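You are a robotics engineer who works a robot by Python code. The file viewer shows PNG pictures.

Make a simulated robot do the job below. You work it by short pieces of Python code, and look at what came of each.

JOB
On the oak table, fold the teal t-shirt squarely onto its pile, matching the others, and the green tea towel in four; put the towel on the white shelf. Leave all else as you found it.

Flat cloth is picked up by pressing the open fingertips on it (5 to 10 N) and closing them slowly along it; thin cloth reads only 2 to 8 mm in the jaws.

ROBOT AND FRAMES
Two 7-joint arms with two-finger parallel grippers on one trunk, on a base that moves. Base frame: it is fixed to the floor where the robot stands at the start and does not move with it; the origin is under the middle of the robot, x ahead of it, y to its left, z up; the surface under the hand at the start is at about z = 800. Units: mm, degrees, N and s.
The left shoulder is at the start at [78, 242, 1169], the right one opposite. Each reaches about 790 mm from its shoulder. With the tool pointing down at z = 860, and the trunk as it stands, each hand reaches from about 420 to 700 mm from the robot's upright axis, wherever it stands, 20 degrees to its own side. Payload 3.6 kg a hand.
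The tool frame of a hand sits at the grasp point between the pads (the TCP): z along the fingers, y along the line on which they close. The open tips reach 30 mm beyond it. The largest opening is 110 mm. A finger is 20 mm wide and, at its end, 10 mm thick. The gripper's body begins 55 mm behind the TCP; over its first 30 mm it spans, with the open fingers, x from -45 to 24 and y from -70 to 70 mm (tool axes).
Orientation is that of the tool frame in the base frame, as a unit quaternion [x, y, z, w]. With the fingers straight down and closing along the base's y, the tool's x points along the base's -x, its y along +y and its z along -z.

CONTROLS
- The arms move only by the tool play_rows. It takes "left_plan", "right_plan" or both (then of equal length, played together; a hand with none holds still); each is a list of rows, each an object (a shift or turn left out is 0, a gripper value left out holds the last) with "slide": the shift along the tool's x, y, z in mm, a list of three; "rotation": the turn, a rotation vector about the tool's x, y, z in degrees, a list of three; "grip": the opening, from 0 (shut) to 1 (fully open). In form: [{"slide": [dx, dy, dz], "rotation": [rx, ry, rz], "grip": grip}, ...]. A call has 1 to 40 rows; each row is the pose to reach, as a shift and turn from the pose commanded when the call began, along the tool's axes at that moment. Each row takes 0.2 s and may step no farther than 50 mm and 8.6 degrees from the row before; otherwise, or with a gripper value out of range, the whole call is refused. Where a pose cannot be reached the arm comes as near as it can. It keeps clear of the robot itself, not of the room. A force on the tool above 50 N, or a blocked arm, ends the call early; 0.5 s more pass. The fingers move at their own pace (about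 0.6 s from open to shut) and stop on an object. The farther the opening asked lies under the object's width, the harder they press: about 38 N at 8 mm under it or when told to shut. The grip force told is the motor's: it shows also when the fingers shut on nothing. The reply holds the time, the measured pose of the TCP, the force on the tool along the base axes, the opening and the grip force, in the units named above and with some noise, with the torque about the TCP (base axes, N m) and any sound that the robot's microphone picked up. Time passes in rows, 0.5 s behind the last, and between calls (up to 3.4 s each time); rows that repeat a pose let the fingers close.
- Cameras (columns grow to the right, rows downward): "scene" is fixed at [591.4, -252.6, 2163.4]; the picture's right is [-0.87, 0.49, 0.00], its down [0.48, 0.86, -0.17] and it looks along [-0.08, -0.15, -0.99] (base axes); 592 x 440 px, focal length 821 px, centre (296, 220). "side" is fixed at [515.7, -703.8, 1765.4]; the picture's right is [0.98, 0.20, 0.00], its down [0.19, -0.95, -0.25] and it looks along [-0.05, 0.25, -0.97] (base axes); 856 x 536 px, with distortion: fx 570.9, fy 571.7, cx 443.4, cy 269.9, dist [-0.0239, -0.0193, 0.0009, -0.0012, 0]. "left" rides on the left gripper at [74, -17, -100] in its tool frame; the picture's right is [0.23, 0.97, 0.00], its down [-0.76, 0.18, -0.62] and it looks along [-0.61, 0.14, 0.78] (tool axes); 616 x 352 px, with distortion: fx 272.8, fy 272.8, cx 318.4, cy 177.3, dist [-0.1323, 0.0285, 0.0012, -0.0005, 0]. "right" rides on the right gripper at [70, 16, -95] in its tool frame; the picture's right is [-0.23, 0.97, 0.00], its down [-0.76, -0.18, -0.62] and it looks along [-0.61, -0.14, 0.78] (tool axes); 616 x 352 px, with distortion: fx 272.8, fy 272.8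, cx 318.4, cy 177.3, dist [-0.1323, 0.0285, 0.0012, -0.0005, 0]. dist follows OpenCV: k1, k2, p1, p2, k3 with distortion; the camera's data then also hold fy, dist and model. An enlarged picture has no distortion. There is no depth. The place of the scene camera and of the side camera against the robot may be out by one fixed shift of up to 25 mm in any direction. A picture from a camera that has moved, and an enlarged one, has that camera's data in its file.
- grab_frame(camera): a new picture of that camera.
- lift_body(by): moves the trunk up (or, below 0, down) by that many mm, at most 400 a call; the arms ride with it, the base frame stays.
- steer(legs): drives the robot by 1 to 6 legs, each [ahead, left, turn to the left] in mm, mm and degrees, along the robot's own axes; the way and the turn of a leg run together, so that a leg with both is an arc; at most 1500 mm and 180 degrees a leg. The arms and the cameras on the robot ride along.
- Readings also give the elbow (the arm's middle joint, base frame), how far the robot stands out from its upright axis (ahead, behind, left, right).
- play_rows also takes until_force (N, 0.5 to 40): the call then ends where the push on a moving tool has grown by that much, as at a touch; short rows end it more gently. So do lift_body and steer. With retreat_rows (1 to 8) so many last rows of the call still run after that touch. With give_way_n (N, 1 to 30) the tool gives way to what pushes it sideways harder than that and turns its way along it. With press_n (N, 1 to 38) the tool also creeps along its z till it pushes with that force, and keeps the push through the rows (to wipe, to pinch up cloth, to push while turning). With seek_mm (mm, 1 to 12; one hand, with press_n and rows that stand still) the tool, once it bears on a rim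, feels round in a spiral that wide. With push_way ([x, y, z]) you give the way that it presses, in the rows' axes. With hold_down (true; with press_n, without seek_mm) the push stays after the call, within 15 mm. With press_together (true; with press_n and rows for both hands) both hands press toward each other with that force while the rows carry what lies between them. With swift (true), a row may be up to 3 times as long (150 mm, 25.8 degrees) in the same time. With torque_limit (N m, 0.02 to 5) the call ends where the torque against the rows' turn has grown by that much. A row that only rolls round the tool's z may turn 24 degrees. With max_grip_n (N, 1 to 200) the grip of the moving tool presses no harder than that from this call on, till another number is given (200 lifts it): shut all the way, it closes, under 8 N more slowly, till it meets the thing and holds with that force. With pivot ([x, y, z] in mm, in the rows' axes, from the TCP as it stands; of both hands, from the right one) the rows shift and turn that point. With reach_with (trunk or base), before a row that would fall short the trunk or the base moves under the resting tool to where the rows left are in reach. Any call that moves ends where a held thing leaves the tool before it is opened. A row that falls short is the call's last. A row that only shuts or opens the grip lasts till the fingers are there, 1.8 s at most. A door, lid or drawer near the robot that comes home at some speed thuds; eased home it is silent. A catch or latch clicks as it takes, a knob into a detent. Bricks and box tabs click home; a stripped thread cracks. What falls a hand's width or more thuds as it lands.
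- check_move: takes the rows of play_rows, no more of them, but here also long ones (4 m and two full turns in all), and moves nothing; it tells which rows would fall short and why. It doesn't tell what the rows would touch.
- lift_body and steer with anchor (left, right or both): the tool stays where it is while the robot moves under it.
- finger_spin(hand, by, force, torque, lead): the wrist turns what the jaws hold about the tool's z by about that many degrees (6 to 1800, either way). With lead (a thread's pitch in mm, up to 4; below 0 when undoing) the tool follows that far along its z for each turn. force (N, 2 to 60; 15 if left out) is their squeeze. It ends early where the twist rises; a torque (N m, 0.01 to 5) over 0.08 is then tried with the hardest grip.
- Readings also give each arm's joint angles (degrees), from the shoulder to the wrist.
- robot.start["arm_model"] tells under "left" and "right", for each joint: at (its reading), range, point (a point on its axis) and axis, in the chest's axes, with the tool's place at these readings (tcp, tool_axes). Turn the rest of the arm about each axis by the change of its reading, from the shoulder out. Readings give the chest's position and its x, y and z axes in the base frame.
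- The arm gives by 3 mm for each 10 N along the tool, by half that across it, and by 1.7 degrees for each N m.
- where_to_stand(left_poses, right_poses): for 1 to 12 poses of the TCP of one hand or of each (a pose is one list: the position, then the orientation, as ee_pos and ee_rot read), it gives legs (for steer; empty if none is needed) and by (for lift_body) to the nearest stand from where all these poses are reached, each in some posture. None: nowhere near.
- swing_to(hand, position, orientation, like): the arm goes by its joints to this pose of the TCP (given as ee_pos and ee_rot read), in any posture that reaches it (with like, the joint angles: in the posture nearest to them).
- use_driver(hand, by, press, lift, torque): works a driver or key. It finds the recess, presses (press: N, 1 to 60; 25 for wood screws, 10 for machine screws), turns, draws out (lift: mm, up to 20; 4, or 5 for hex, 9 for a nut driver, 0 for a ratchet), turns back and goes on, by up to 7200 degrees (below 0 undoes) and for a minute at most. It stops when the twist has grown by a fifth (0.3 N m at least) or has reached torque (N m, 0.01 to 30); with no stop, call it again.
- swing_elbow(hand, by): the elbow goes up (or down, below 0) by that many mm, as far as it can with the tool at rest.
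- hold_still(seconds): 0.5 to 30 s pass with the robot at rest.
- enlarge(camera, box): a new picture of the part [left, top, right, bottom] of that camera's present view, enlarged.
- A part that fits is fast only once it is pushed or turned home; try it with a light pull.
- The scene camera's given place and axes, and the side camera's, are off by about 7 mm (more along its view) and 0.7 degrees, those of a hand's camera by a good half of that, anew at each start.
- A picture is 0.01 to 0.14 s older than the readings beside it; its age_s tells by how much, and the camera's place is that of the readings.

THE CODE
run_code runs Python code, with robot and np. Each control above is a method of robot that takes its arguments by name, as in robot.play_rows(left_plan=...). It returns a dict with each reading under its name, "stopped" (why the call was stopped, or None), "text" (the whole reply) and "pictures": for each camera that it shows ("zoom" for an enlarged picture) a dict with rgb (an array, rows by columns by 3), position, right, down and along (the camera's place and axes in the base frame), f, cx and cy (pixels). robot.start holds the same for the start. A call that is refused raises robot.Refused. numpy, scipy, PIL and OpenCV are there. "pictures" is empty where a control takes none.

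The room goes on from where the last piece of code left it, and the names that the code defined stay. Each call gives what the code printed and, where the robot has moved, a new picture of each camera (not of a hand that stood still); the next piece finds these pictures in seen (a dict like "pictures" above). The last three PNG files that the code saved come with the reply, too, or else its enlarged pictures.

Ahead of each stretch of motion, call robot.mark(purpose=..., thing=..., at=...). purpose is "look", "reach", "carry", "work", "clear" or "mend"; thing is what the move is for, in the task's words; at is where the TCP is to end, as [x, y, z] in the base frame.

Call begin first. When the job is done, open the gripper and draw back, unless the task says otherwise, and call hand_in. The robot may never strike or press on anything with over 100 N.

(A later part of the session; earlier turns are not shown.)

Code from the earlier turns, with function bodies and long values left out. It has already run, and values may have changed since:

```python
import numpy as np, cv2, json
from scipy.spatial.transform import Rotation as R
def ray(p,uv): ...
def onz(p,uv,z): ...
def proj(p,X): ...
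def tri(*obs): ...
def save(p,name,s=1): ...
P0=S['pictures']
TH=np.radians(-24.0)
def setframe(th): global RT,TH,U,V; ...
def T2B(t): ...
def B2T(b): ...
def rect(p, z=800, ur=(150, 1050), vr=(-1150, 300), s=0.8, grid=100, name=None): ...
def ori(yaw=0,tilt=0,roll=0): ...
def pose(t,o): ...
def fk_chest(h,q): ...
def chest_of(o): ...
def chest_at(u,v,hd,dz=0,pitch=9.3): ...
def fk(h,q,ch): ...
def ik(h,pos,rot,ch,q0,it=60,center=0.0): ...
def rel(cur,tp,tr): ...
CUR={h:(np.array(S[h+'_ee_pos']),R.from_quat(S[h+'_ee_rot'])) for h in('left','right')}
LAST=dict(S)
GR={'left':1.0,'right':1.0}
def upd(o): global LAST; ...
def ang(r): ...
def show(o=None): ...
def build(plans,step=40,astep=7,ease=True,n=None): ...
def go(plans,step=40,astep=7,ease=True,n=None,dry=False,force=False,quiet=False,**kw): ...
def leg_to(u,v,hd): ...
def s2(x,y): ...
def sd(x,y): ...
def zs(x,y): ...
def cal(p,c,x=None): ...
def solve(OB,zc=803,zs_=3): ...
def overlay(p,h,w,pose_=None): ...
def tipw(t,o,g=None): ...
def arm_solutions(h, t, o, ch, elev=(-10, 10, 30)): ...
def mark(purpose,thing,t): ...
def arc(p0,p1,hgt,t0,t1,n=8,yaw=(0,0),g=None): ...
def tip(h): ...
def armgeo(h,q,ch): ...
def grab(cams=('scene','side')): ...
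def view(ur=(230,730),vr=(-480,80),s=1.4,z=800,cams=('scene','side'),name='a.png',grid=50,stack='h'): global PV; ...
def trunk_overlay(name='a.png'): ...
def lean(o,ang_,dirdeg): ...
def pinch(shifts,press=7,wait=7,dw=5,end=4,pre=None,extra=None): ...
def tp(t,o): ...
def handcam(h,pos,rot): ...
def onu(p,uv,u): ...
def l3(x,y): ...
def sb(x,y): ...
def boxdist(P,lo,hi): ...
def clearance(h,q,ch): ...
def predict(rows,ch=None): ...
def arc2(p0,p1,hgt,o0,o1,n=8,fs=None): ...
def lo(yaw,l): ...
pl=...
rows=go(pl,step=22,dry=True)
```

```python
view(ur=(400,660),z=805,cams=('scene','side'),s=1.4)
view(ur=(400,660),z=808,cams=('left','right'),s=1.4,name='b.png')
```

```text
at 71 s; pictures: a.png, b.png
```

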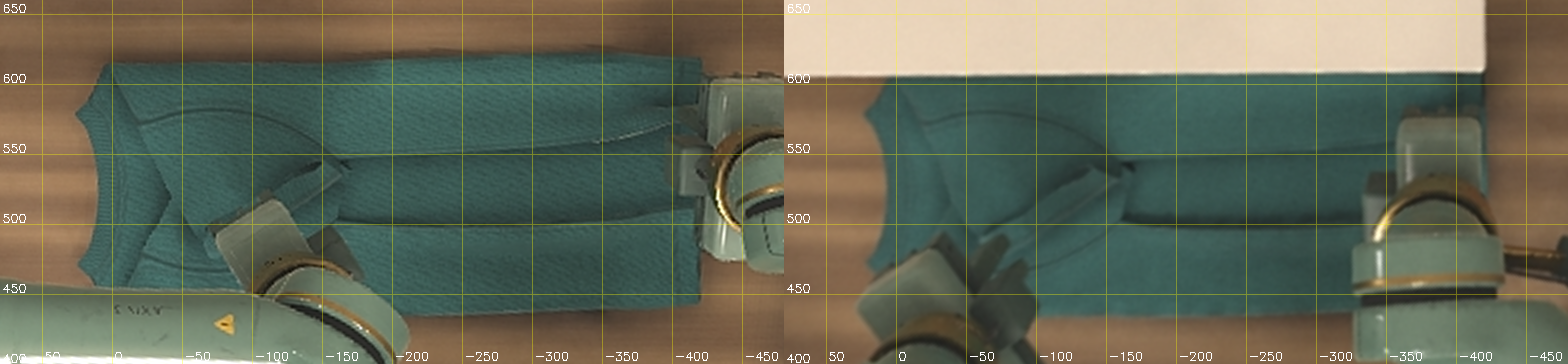

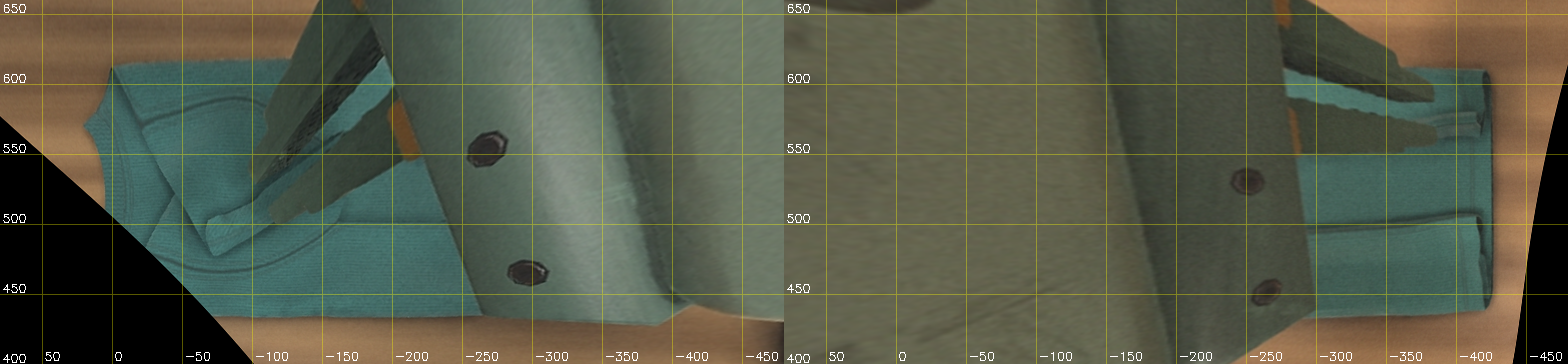

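```python
def spread(ends,press=4,wait=5,dw=10):
    """ends: {hand:(final opening, table azimuth of the moving finger)}; the other finger stays where it is"""
    n=int(np.ceil(max(w-GR[h]*110 for h,(w,a) in ends.items())/dw));rows={}
    for h,(w1,az) in ends.items():
        sg=np.sign(B2T(CUR[h][1].apply([0,1,0]))@[np.cos(np.radians(az)),np.sin(np.radians(az)),0]);w0=GR[h]*110
        r=[{'slide':[0,0,3]} for _ in range(wait)];ws=np.linspace(w0,w1,n+1)[1:]
        for i,w in enumerate(ws):
            wn=(w+ws[min(i+1,n-1)])/2;r.append({'slide':[0,float(sg*(wn-w0)/2),3],'grip':float(w/110)})
        r.append(r[-1]);rows[h+'_plan']=r
    o=upd(robot.play_rows(**rows,press_n=press))
    for h,(w1,a) in ends.items(): GR[h]=w1/110
    show(o);return o
mark('work','teal t-shirt',[515,-108,840])
go({'left':[tipw([530,-97,845],ori(-63),0.03),tipw([543,-95,820],lean(ori(-65),5,25),0.03)],
    'right':[tipw([588,-402,836],ori(90),0.03),tipw([595,-402,812],lean(ori(90),5,0),0.03)]},step=25,quiet=True)
spread({'left':(68,205),'right':(64,180)})
view(ur=(400,660),z=806,cams=('left','right'),s=1.4)
```

```text
stopped: None | t 75.3 | base [  61.1 -213.2] -8.5 chest [ 119.4 -226.2 1172.7]
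  left [ 515.1 -107.5  841.7] [-64.9   0.2  -4.5] w 67.6 gf 0.8 F [1.2 1.2 3.4] elb [ 422.3  167.4 1059.1] q [72.0, 43.0, -81.0, 110.0, 104.0, -104.0, 41.0]
  right [ 567.  -401.2  834.3] [89.6 -0.1  4.7] w 63.9 gf 0.4 F [ 1.5 -0.1  4. ] elb [ 354.3 -578.9 1020.1] q [68.0, 18.0, -67.0, 77.0, 102.0, -120.0, -5.0]
   {"left joints allow a turn about the tool's z of": [220.0, -130.0], "right joints allow a turn about the tool's z of": [180.0, -170.0]}
at 75 s; pictures: scene, right, left, side, a.png
```

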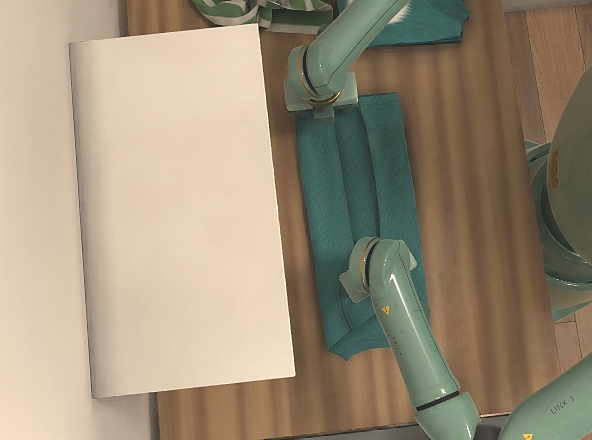

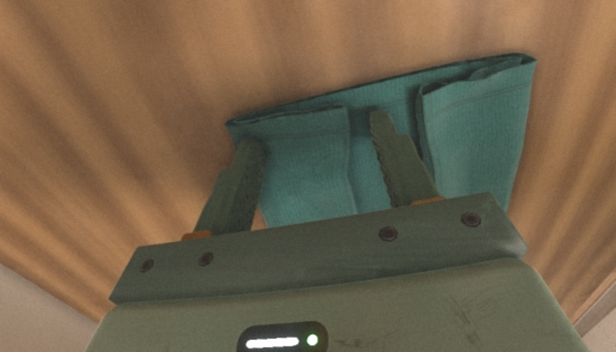

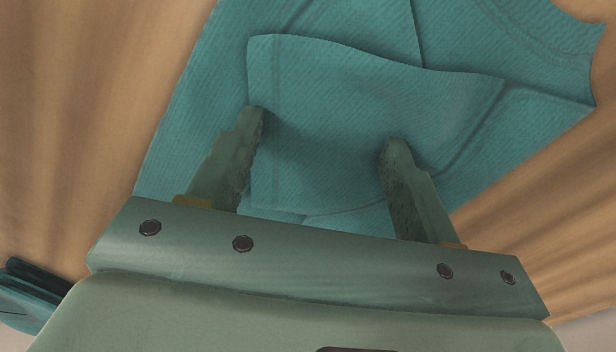

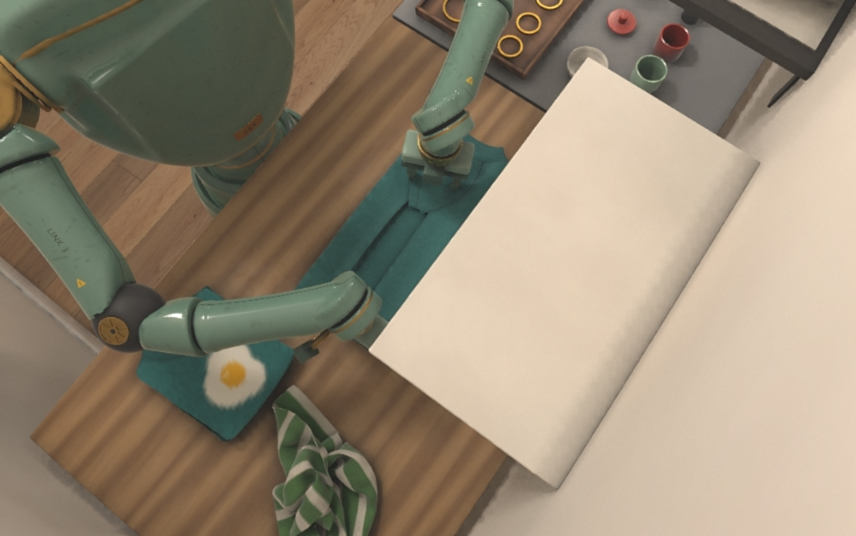

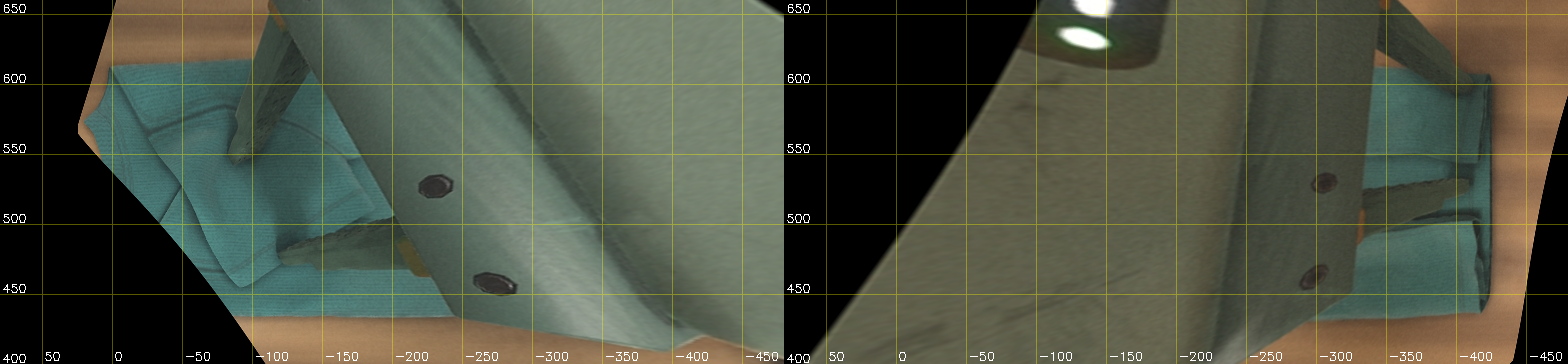

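```python
def base_now():
    x,y,h=LAST['robot x, y, heading'];b=B2T([x,y,0]);return b[0],b[1],h-np.degrees(TH)
def asif(w,base):
    "a waypoint for the stand `base` (u,v,heading), moved to where it lies for the robot as it stands now"
    u,v,h=base_now();D=R.from_euler('z',h-base[2],degrees=True)
    return (D.apply(np.array(w[0],float)-[base[0],base[1],0])+[u,v,0],D*w[1])+tuple(w[2:])
def rowsof(seq):
    "seq: list of (left waypoint, right waypoint): long rows for check_move"
    out={'left_plan':[],'right_plan':[]}
    for l,r in seq:
        for h,w in(('left',l),('right',r)):
            d=rel(CUR[h],T2B(w[0]),w[1])
            if len(w)>2 and w[2] is not None: d['grip']=float(w[2])
            out[h+'_plan'].append(d)
    return out
def chk(seq,tag=''):
    t=robot.check_move(**rowsof(seq))['text'];print(tag,t[:420]);return 'every row' in t
up=(tipw([505,-130,850],ori(-45),0.3),tipw([585,-400,835],ori(135),0.3))
for ul,ur,tl in[(462,596,0),(457,600,0),(452,603,0),(457,600,5),(457,600,10)]:
    chk([up,(tipw([ul,-250,850],ori(0,tl)),tipw([ur,-395,830],ori(180,tl))),(tipw([ul,-392,803],ori(0,tl)),tipw([ur,-392,803],ori(180,tl)))],(ul,ur,tl))
```

```text
(462, 596, 0) every row is in reach
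(457, 600, 0) every row is in reach
(452, 603, 0) every row is in reach
(457, 600, 5) every row is in reach
(457, 600, 10) every row is in reach
at 75 s; pictures: scene, side
```

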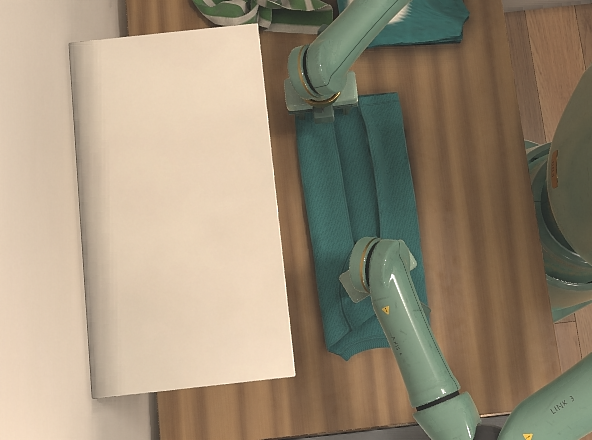

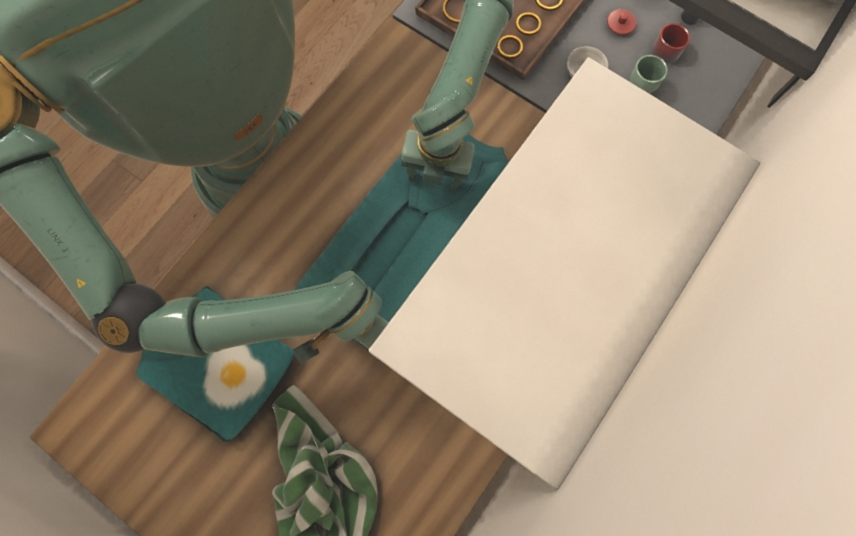

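```python
g=38/110
pl={'left':[tipw([514,-110,830],ori(-62),0.6),tipw([485,-220,860],ori(-30),0.45),tipw([463,-340,845],ori(-3),g),tipw([462,-388,820],ori(0),g)],
    'right':[tipw([568,-401,822],ori(92),0.55),tipw([588,-398,834],ori(135),0.45),tipw([594,-392,830],ori(177),g),tipw([594,-390,816],ori(180),g)]}
rows=go(pl,dry=True,astep=8.2);predict(rows)
mark('reach','teal t-shirt',[462,-388,850])
go(pl,astep=8.2)
view(ur=(400,660),vr=(-480,-200),z=804,cams=('left','right'),s=2.4)
```

```text
check: 14 rows; every row is in reach
left min clearance (mm,row) {'shelf': (110, 1), 'table': (100, 1), 'wall': (312, 1)} end elbow [ 452.8 -100.9 1076.5] q [82.0, -7.0, -94.0, 77.0, 105.0, -102.0, 125.0] err 0.4
right min clearance (mm,row) {'shelf': (45, 10), 'table': (93, 1), 'wall': (216, 13)} end elbow [ 357.6 -555.2 1011.4] q [66.0, 13.0, -60.0, 73.0, 94.0, -122.0, -98.0] err 0.0
stopped: None | t 78.6 | base [  61.1 -213.2] -8.5 chest [ 120.7 -226.6 1170.5]
  left [ 462.1 -387.9  849.1] [-0.2 -0.4 -0.1] w 39.6 gf 0.0 F [-0.  -0.2  0.2] elb [ 455.2 -100.4 1078.1] q [83.0, -7.0, -95.0, 77.0, 106.0, -101.0, 125.0]
  right [ 593.2 -390.3  843.9] [-179.9    0.4   -0. ] w 37.9 gf 0.0 F [0.3 0.  0.1] elb [ 358.8 -557.3 1009. ] q [66.0, 14.0, -60.0, 74.0, 95.0, -122.0, -98.0]
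   {"left joints allow a turn about the tool's z of": [260.0, -50.0], "right joints allow a turn about the tool's z of": [270.0, -70.0]}
at 79 s; pictures: scene, right, left, side, a.png
```

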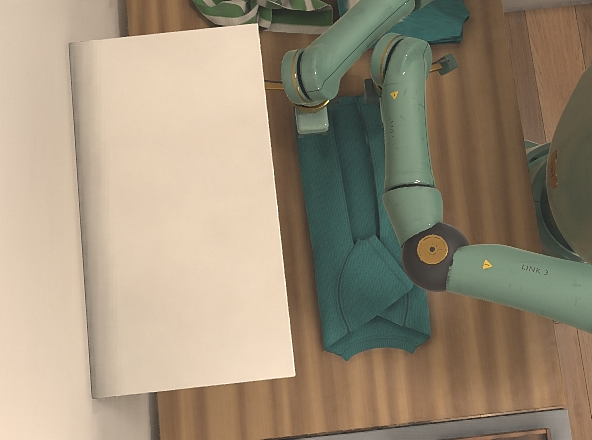

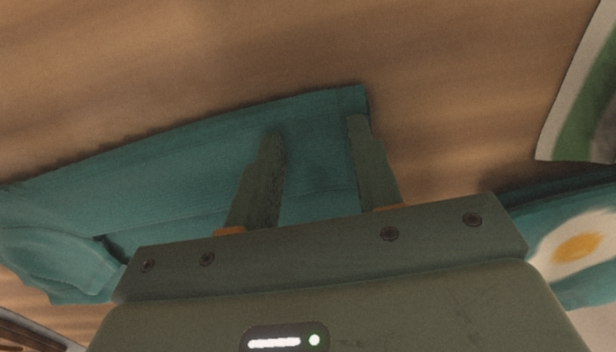

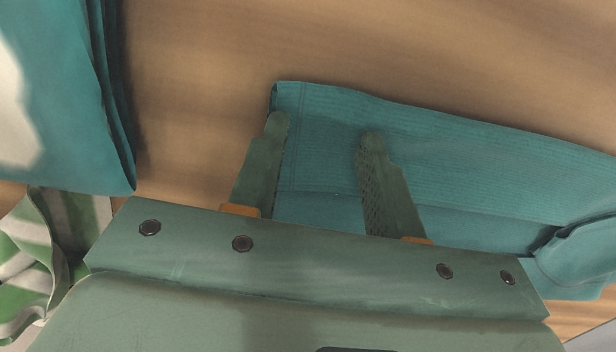

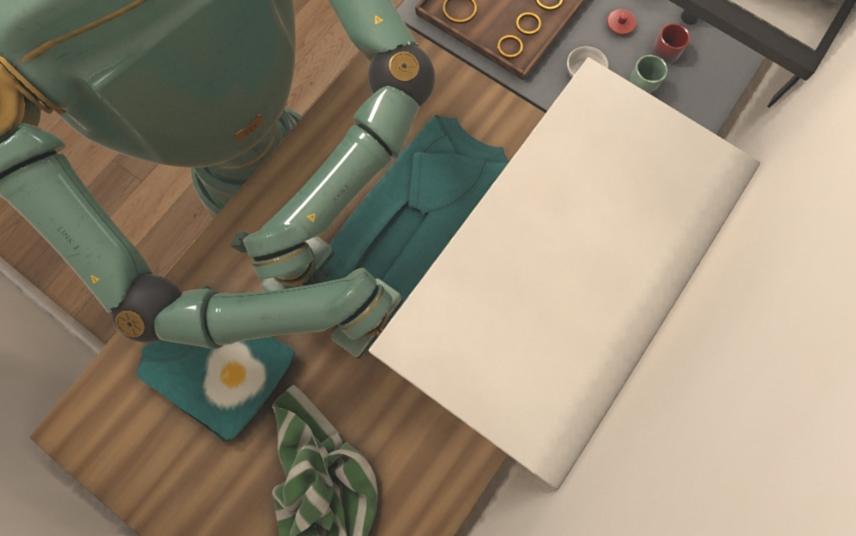

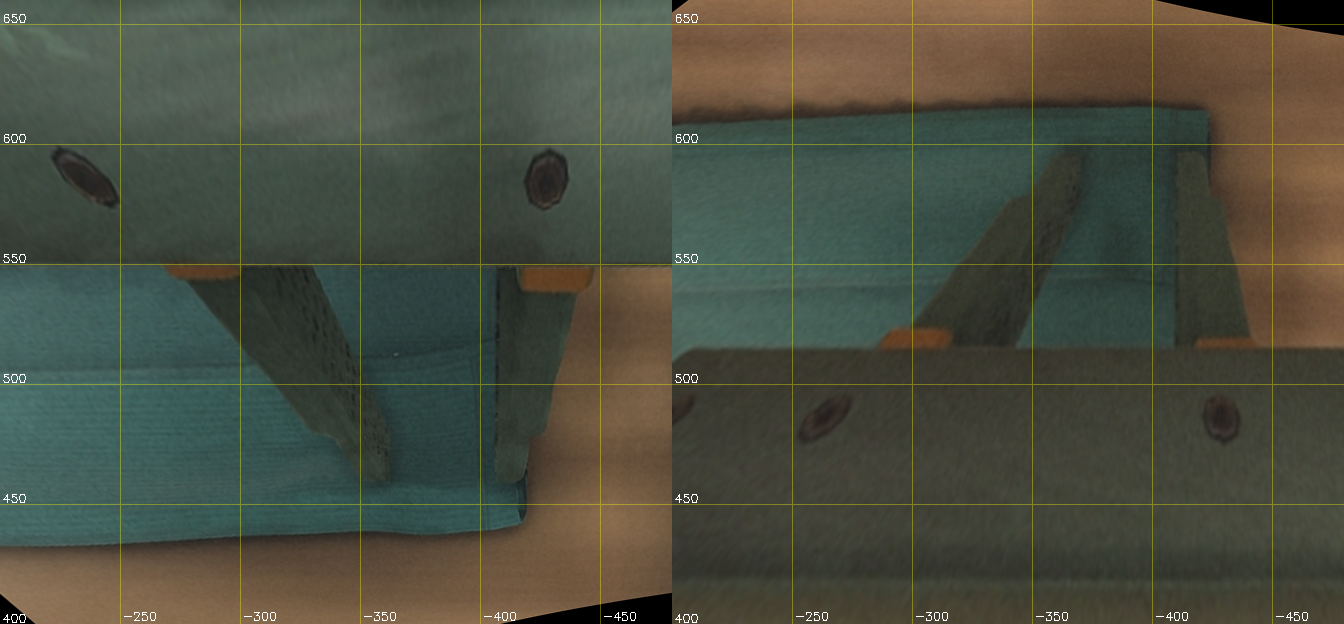

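```python
o=pinch({'left':[0,15,0],'right':[0,15,0]},pre={'left':[459,-385,815],'right':[596,-390,811]})
za=robot.enlarge(camera='left',box=[200,20,440,210]);zb=robot.enlarge(camera='right',box=[200,40,440,210])
```

```text
stopped: None | t 82.2 | base [  61.  -213.2] -8.5 chest [ 119.2 -226.9 1170.6]
  left [ 457.7 -370.8  837.6] [-0.1 -0.2 -0.4] w 7.0 gf 15.2 F [-0.  -1.7  8.3] elb [ 458.5  -83.7 1071.1] q [82.0, -4.0, -96.0, 81.0, 104.0, -99.0, 126.0]
  right [ 595.9 -375.7  831.5] [-179.7    0.    -0.1] w 7.6 gf 16.4 F [-1.2 -2.2  7.1] elb [ 359.8 -542.7 1005.2] q [65.0, 11.0, -60.0, 71.0, 92.0, -120.0, -100.0]
   {'left_mean force': [-0.93, -1.79, 7.18], 'right_mean force': [-1.63, -1.75, 7.4], "left joints allow a turn about the tool's z of": [300.0, -50.0], "right joints allow a turn about the tool's z of": [270.0, -70.0]}
at 82 s; pictures: scene, right, left, side, 217_zoom.png, 218_zoom.png
```

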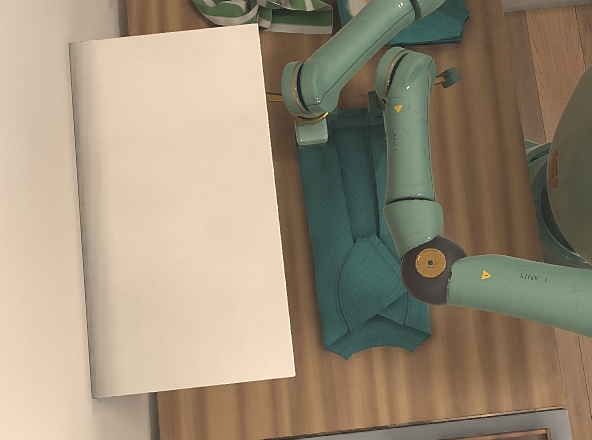

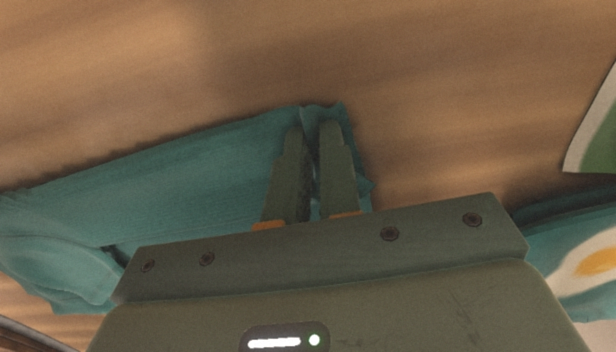

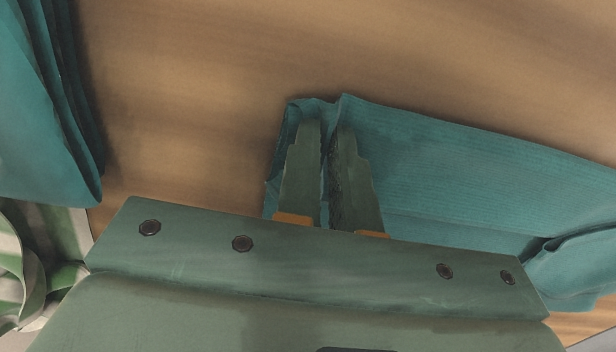

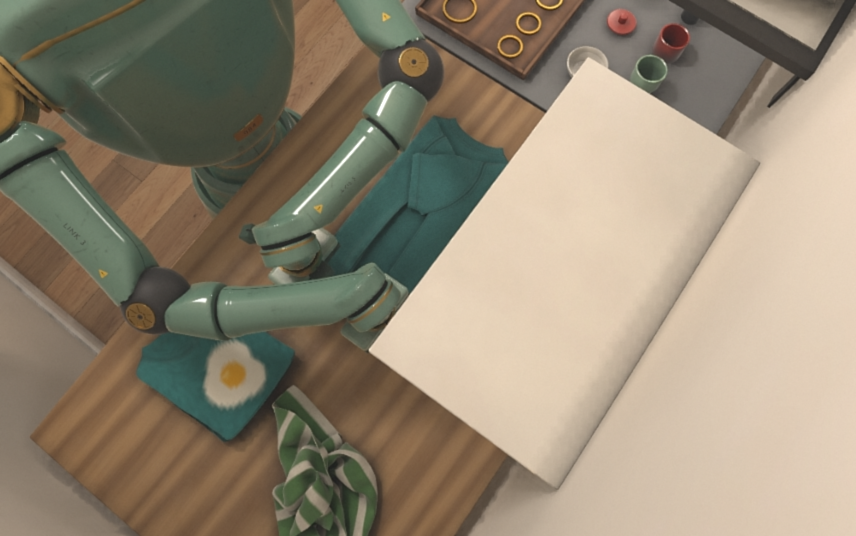

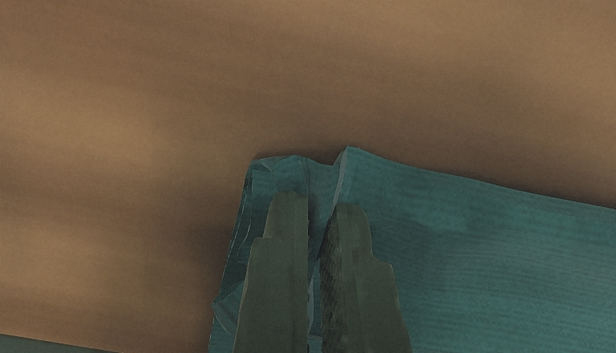

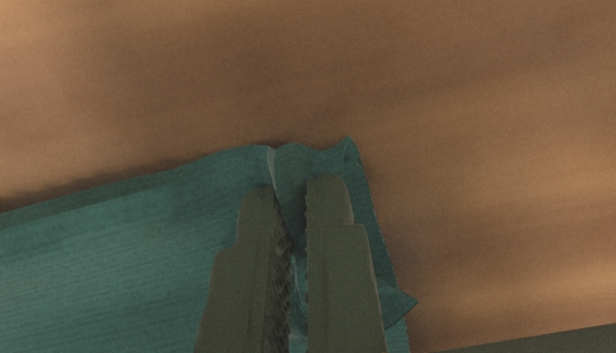

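```python
UL,UR=tip('left')[0],tip('right')[0]
def hf(v,h,lv,tl,du=0,g=None):
    return (tipw([UL+du,v+2,806+h],lean(lean(ori(0),tl,180),lv,90),g),tipw([UR+du,v-2,801+h],lean(lean(ori(180),tl,180),lv,90),g))
def pairs(seq): return {'left':[s[0] for s in seq],'right':[s[1] for s in seq]}
s1=[hf(-366,25,3,4),hf(-338,70,8,10,-1),hf(-288,108,14,13,-2),hf(-218,126,20,13,-3)]
s2=[hf(-145,112,27,12,-4),hf(-88,70,33,8,-5),hf(-58,30,36,5,-5)]
rows=go(pairs(s1),step=25,dry=True);predict(rows)
for C in[(40,-140,18),(40,-140,22),(45,-130,15)]:
    chk(s1+[tuple(asif(w,C) for w in s) for s in [s1[-1]]+s2+[hf(-20,30,10,0,-5),hf(-20,2,0,0,-5)]],C)
```

```text
check: 10 rows; every row is in reach
left min clearance (mm,row) {'shelf': (122, 5), 'table': (94, 1), 'wall': (372, 5)} end elbow [ 455.4  142.  1124.5] q [90.0, 39.0, -88.0, 136.0, 91.0, -93.0, 137.0] err 0.2
right min clearance (mm,row) {'shelf': (25, 9), 'table': (88, 1), 'wall': (217, 1)} end elbow [ 397.9 -395.1 1097. ] q [84.0, -17.0, -76.0, 61.0, 101.0, -142.0, -67.0] err 0.3
(40, -140, 18) every row is in reach
(40, -140, 22) every row is in reach
(45, -130, 15) every row is in reach
at 82 s; pictures: scene, side
```

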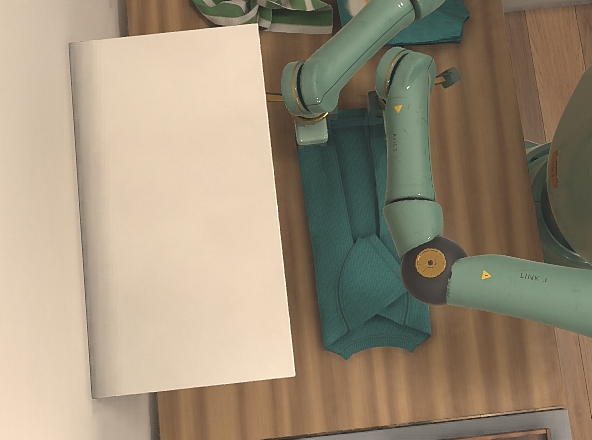

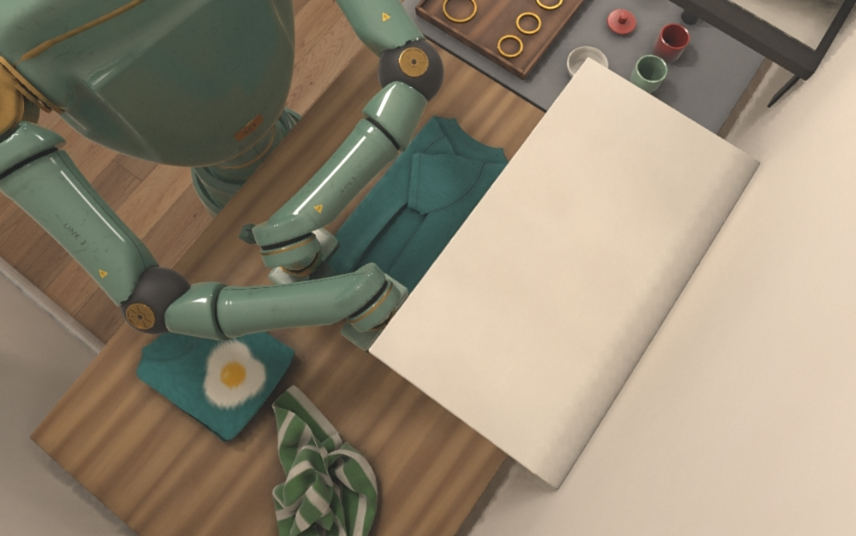

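```python
ps=cal(P0['side'],'side')
def axisdist(p,uv,c):
    d=ray(p,uv)[0][:2];d/=np.linalg.norm(d);o=np.array(p['position'])[:2]-c;return abs(o[0]*d[1]-o[1]*d[0])
print('tangent radii',[round(axisdist(ps,uv,np.zeros(2))) for uv in[(234,80),(238,125),(241,140)]],[round(axisdist(cal(P0['scene'],'scene'),uv,np.zeros(2))) for uv in[(545,240),(585,239)]],LAST['stands out'])
mark('work','teal t-shirt',[450,-206,958])
go(pairs(s1),step=25)
```

```text
tangent radii [123, 173, 189] [205, 172] [650.0, 290.0, 300.0, 350.0]
stopped: None | t 84.7 | base [  61.1 -213.2] -8.5 chest [ 119.8 -226.1 1172. ]
  left [ 448.5 -206.1  957.6] [  4.3  12.  -19.7] w 6.8 gf 13.8 F [0.2 0.2 0.2] elb [ 456.7  139.5 1126. ] q [90.0, 38.0, -88.0, 136.0, 91.0, -93.0, 137.0]
  right [ 585.9 -208.4  951.9] [-175.6  -12.2   20.6] w 7.0 gf 14.8 F [-0.4 -0.2  0.2] elb [ 400.8 -396.2 1106.2] q [86.0, -17.0, -79.0, 60.0, 103.0, -138.0, -68.0]
   {"left joints allow a turn about the tool's z of": [170.0, -30.0], "right joints allow a turn about the tool's z of": [260.0, -100.0]}
at 85 s; pictures: scene, right, left, side
```

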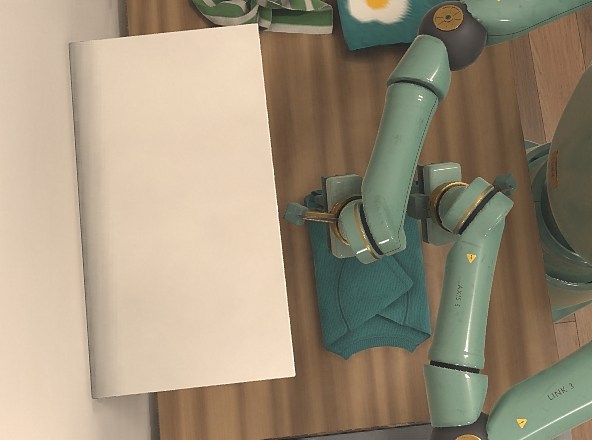

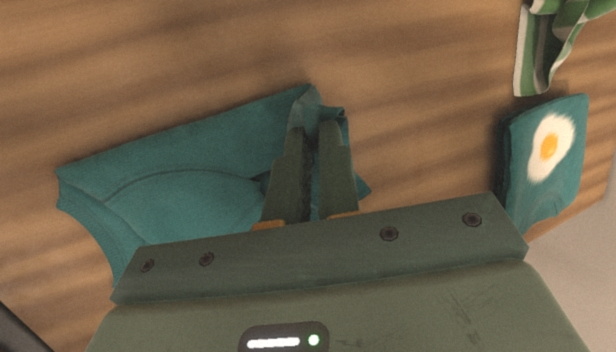

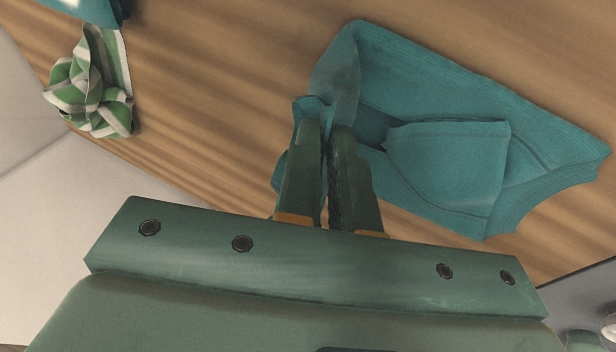

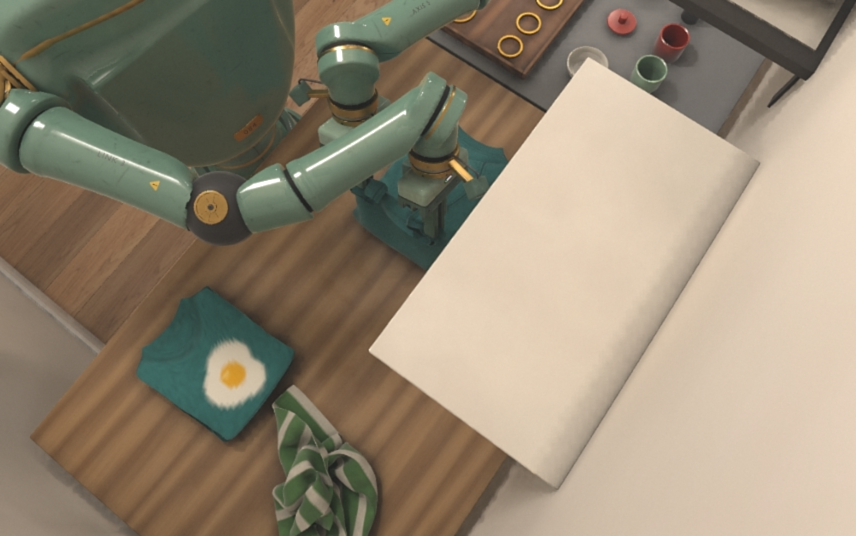

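```python
mark('work','teal t-shirt',[452,-40,860])
o=upd(robot.steer(legs=[leg_to(40,-140,18)],anchor='both'));show(o)
rows=go(pairs(s2),step=25,dry=True);predict(rows)
go(pairs(s2),step=25)
view(ur=(380,700),vr=(-300,100),z=805,s=1.9)
```

```text
stopped: None | t 89.2 | base [  38.5 -140.9] 17.4 chest [  98.1 -124.6 1170.9]
  left [ 448.8 -205.8  957.3] [  4.4  12.  -20.4] w 6.8 gf 13.7 F [0.2 0.3 0.1] elb [ 350.1  140.5 1110.1] q [88.0, -7.0, -87.0, 96.0, 94.0, -89.0, 114.0]
  right [ 586.8 -210.4  951.6] [-176.   -12.    20.5] w 7.0 gf 15.0 F [-0.1  0.1 -0.1] elb [ 488.4 -430.6 1125. ] q [89.0, 38.0, -85.0, 105.0, 121.0, -141.0, -46.0]
check: 10 rows; every row is in reach
left min clearance (mm,row) {'shelf': (168, 1), 'table': (61, 10), 'wall': (394, 10)} end elbow [ 247.7  294.9 1015.9] q [67.0, 26.0, -79.0, 103.0, 98.0, -71.0, 72.0] err 0.1
right min clearance (mm,row) {'shelf': (28, 1), 'table': (54, 10), 'wall': (231, 10)} end elbow [ 432.8 -176.6 1073.5] q [81.0, -12.0, -89.0, 36.0, 110.0, -141.0, -62.0] err 0.0
stopped: None | t 91.6 | base [  38.5 -140.9] 17.4 chest [  98.  -124.9 1170.1]
  left [449.7 -38.7 860.6] [  3.1   4.1 -36.2] w 6.5 gf 13.5 F [-0.3  0.1 -0.3] elb [ 248.3  295.7 1016.9] q [67.0, 27.0, -79.0, 103.0, 98.0, -70.0, 72.0]
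  right [588.3 -42.6 855. ] [-177.1   -4.    36.2] w 6.8 gf 13.6 F [-0.5 -0.1  0.5] elb [ 434.3 -176.7 1078.8] q [83.0, -12.0, -93.0, 36.0, 114.0, -138.0, -63.0]
   {"left joints allow a turn about the tool's z of": [240.0, -100.0], "right joints allow a turn about the tool's z of": [250.0, -110.0]}
at 92 s; pictures: scene, right, left, side, a.png
```

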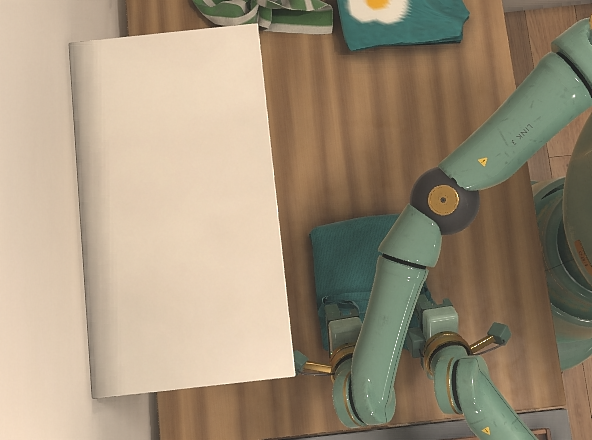

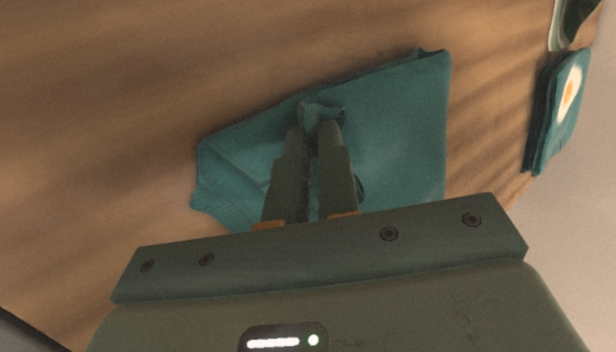

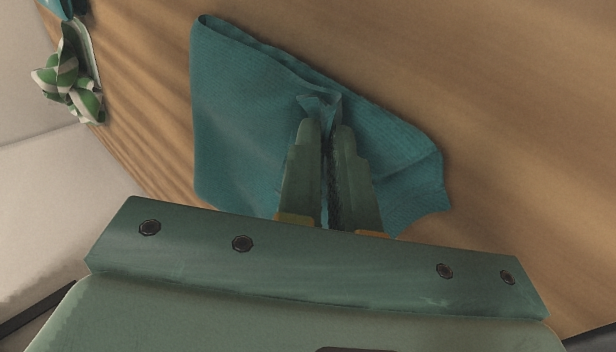

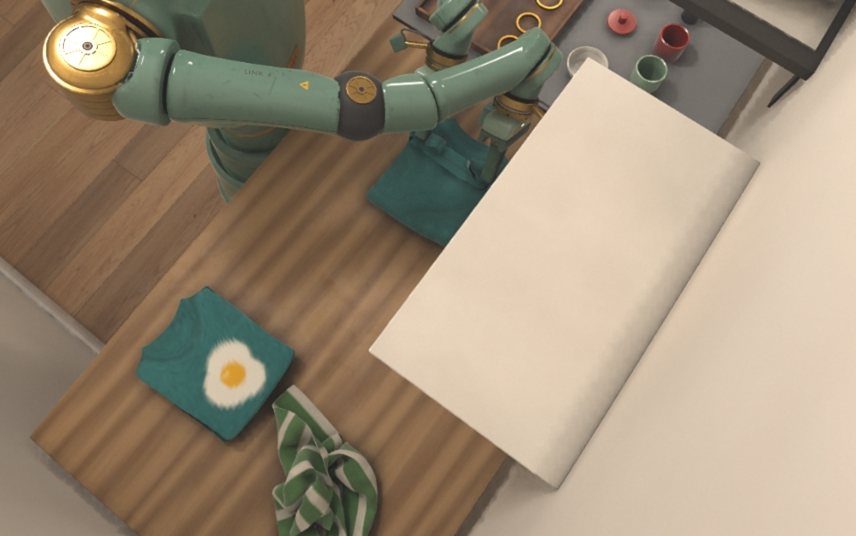

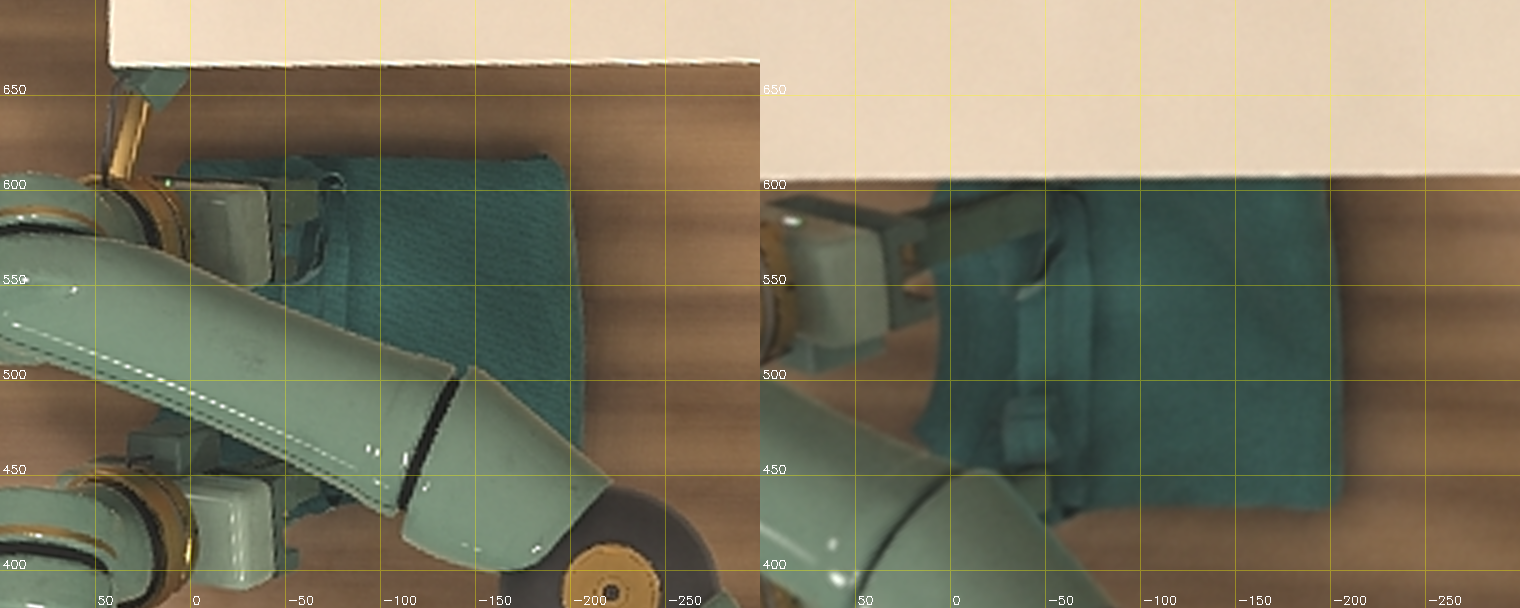

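```python
def hf2(vl,vr,h,lv,tl,du=-5,g=None):
    return (hf(vl,h,lv,tl,du,g)[0],hf(vr,h,lv,tl,du,g)[1])
go(pairs([hf2(-48,-52,20,38,3)]),step=10,quiet=True)
mark('clear','teal t-shirt',[454,-50,885])
go(pairs([hf2(-47,-51,23,38,3,g=0.24),hf2(-46,-50,24,38,3,g=0.25),hf2(-28,-32,44,28,2,g=0.25),hf2(-45,-49,52,6,0,g=0.1)]),step=15,n=10)
view(ur=(380,700),vr=(-300,100),z=810,s=1.9,cams=('left','right'))
view(ur=(380,700),vr=(-300,100),z=808,s=1.9,name='b.png')
```

```text
check: 10 rows; right hand would fall short: row 2 (row 2: joint 2 at its end (1 is at the shoulder); short by 6.0 mm and 0.0 degrees; another posture of the arm reaches the last pose; with reach_with the robot looks for a place from which the rows are in reach)
Traceback (most recent call last):
  File "code52", line 6, in <module>
    go(pairs([hf2(-47,-51,23,38,3,g=0.24),hf2(-46,-50,24,38,3,g=0.25),hf2(-28,-32,44,28,2,g=0.25),hf2(-45,-49,52,6,0,g=0.1)]),step=15,n=10)
    ~~^^^^^^^^^^^^^^^^^^^^^^^^^^^^^^^^^^^^^^^^^^^^^^^^^^^^^^^^^^^^^^^^^^^^^^^^^^^^^^^^^^^^^^^^^^^^^^^^^^^^^^^^^^^^^^^^^^^^^^^^^^^^^^^^^^^^^
  File "code6", line 55, in go
    if not force: raise RuntimeError('not in reach')
                  ^^^^^^^^^^^^^^^^^^^^^^^^^^^^^^^^^^
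RuntimeError: not in reach
at 94 s; pictures: scene, right, left, side
```

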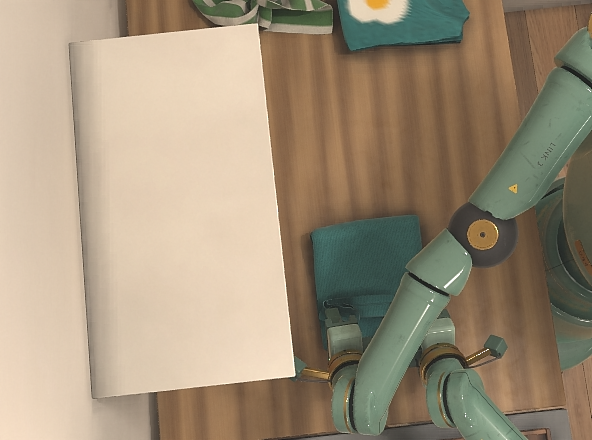

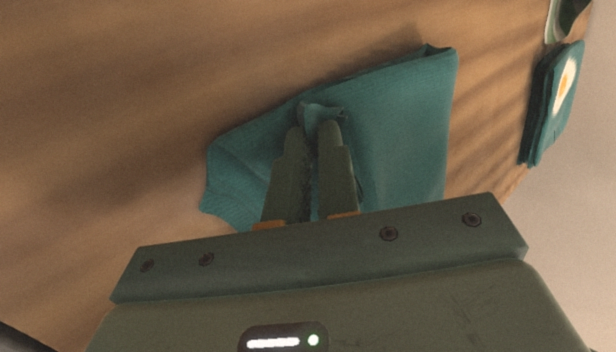

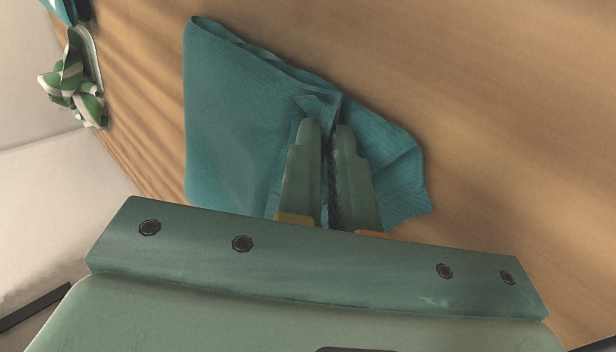

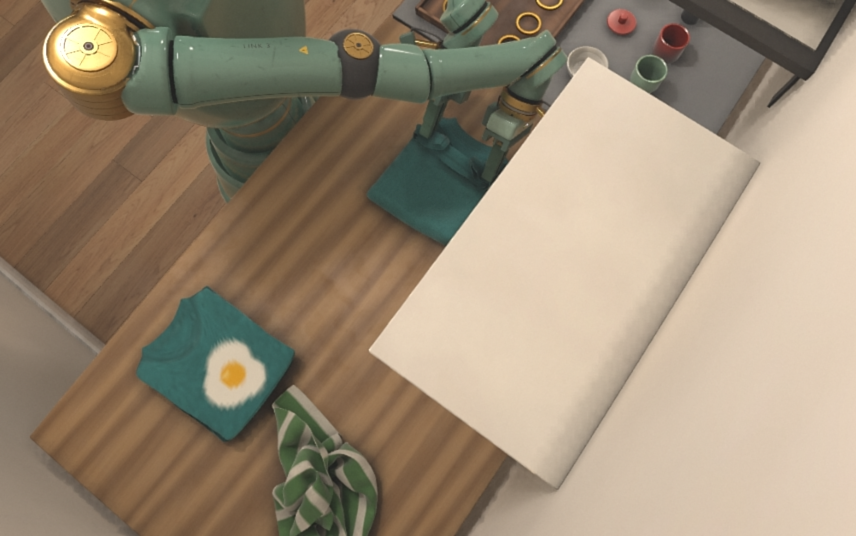

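```python
show()
go(pairs([hf2(-47,-51,22,35,3,g=0.24),hf2(-46,-50,24,33,3,g=0.25),hf2(-30,-34,44,22,2,g=0.25),hf2(-45,-49,52,4,0,g=0.1)]),step=15,n=10)
view(ur=(380,700),vr=(-300,100),z=810,s=1.9,cams=('left','right'))
view(ur=(380,700),vr=(-300,100),z=808,s=1.9,name='b.png')
```

```text
stopped: None | t 93.3 | base [  38.5 -140.9] 17.4 chest [  97.9 -124.5 1170.5]
  left [451.4 -27.3 849.7] [  1.7   2.4 -38.2] w 6.5 gf 12.9 F [-0.2  0.1  0. ] elb [ 240.2  298.5 1012. ] q [66.0, 28.0, -78.0, 100.0, 103.0, -70.0, 65.0]
  right [588.  -37.1 845.6] [-178.    -2.6   37.8] w 6.8 gf 14.0 F [-0.4  0.1  0. ] elb [ 391.  -128.  1077.9] q [81.0, -23.0, -95.0, 12.0, 106.0, -129.0, -80.0]
   {"left joints allow a turn about the tool's z of": [240.0, -110.0], "right joints allow a turn about the tool's z of": [0.0, 0.0], 'left_mean force': [-0.93, -1.79, 7.18], 'right_mean force': [-1.63, -1.75, 7.4]}
stopped: None | t 97.9 | base [  38.5 -140.9] 17.4 chest [  97.7 -124.8 1171.6]
  left [452.5 -41.4 887.8] [-0.   0.1 -3.6] w 11.4 gf 0.1 F [-0.4 -0.1 -0.1] elb [ 328.   229.2 1111.1] q [89.0, 10.0, -95.0, 97.0, 110.0, -97.0, 100.0]
  right [592.7 -47.3 882.2] [-179.9    0.1    4. ] w 10.8 gf 0.0 F [0.  0.2 0.1] elb [ 450.9 -279.7 1012.8] q [66.0, 6.0, -52.0, 71.0, 99.0, -141.0, -61.0]
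   {"left joints allow a turn about the tool's z of": [290.0, -120.0], "right joints allow a turn about the tool's z of": [240.0, -110.0]}
at 98 s; pictures: scene, right, left, side, a.png, b.png
```

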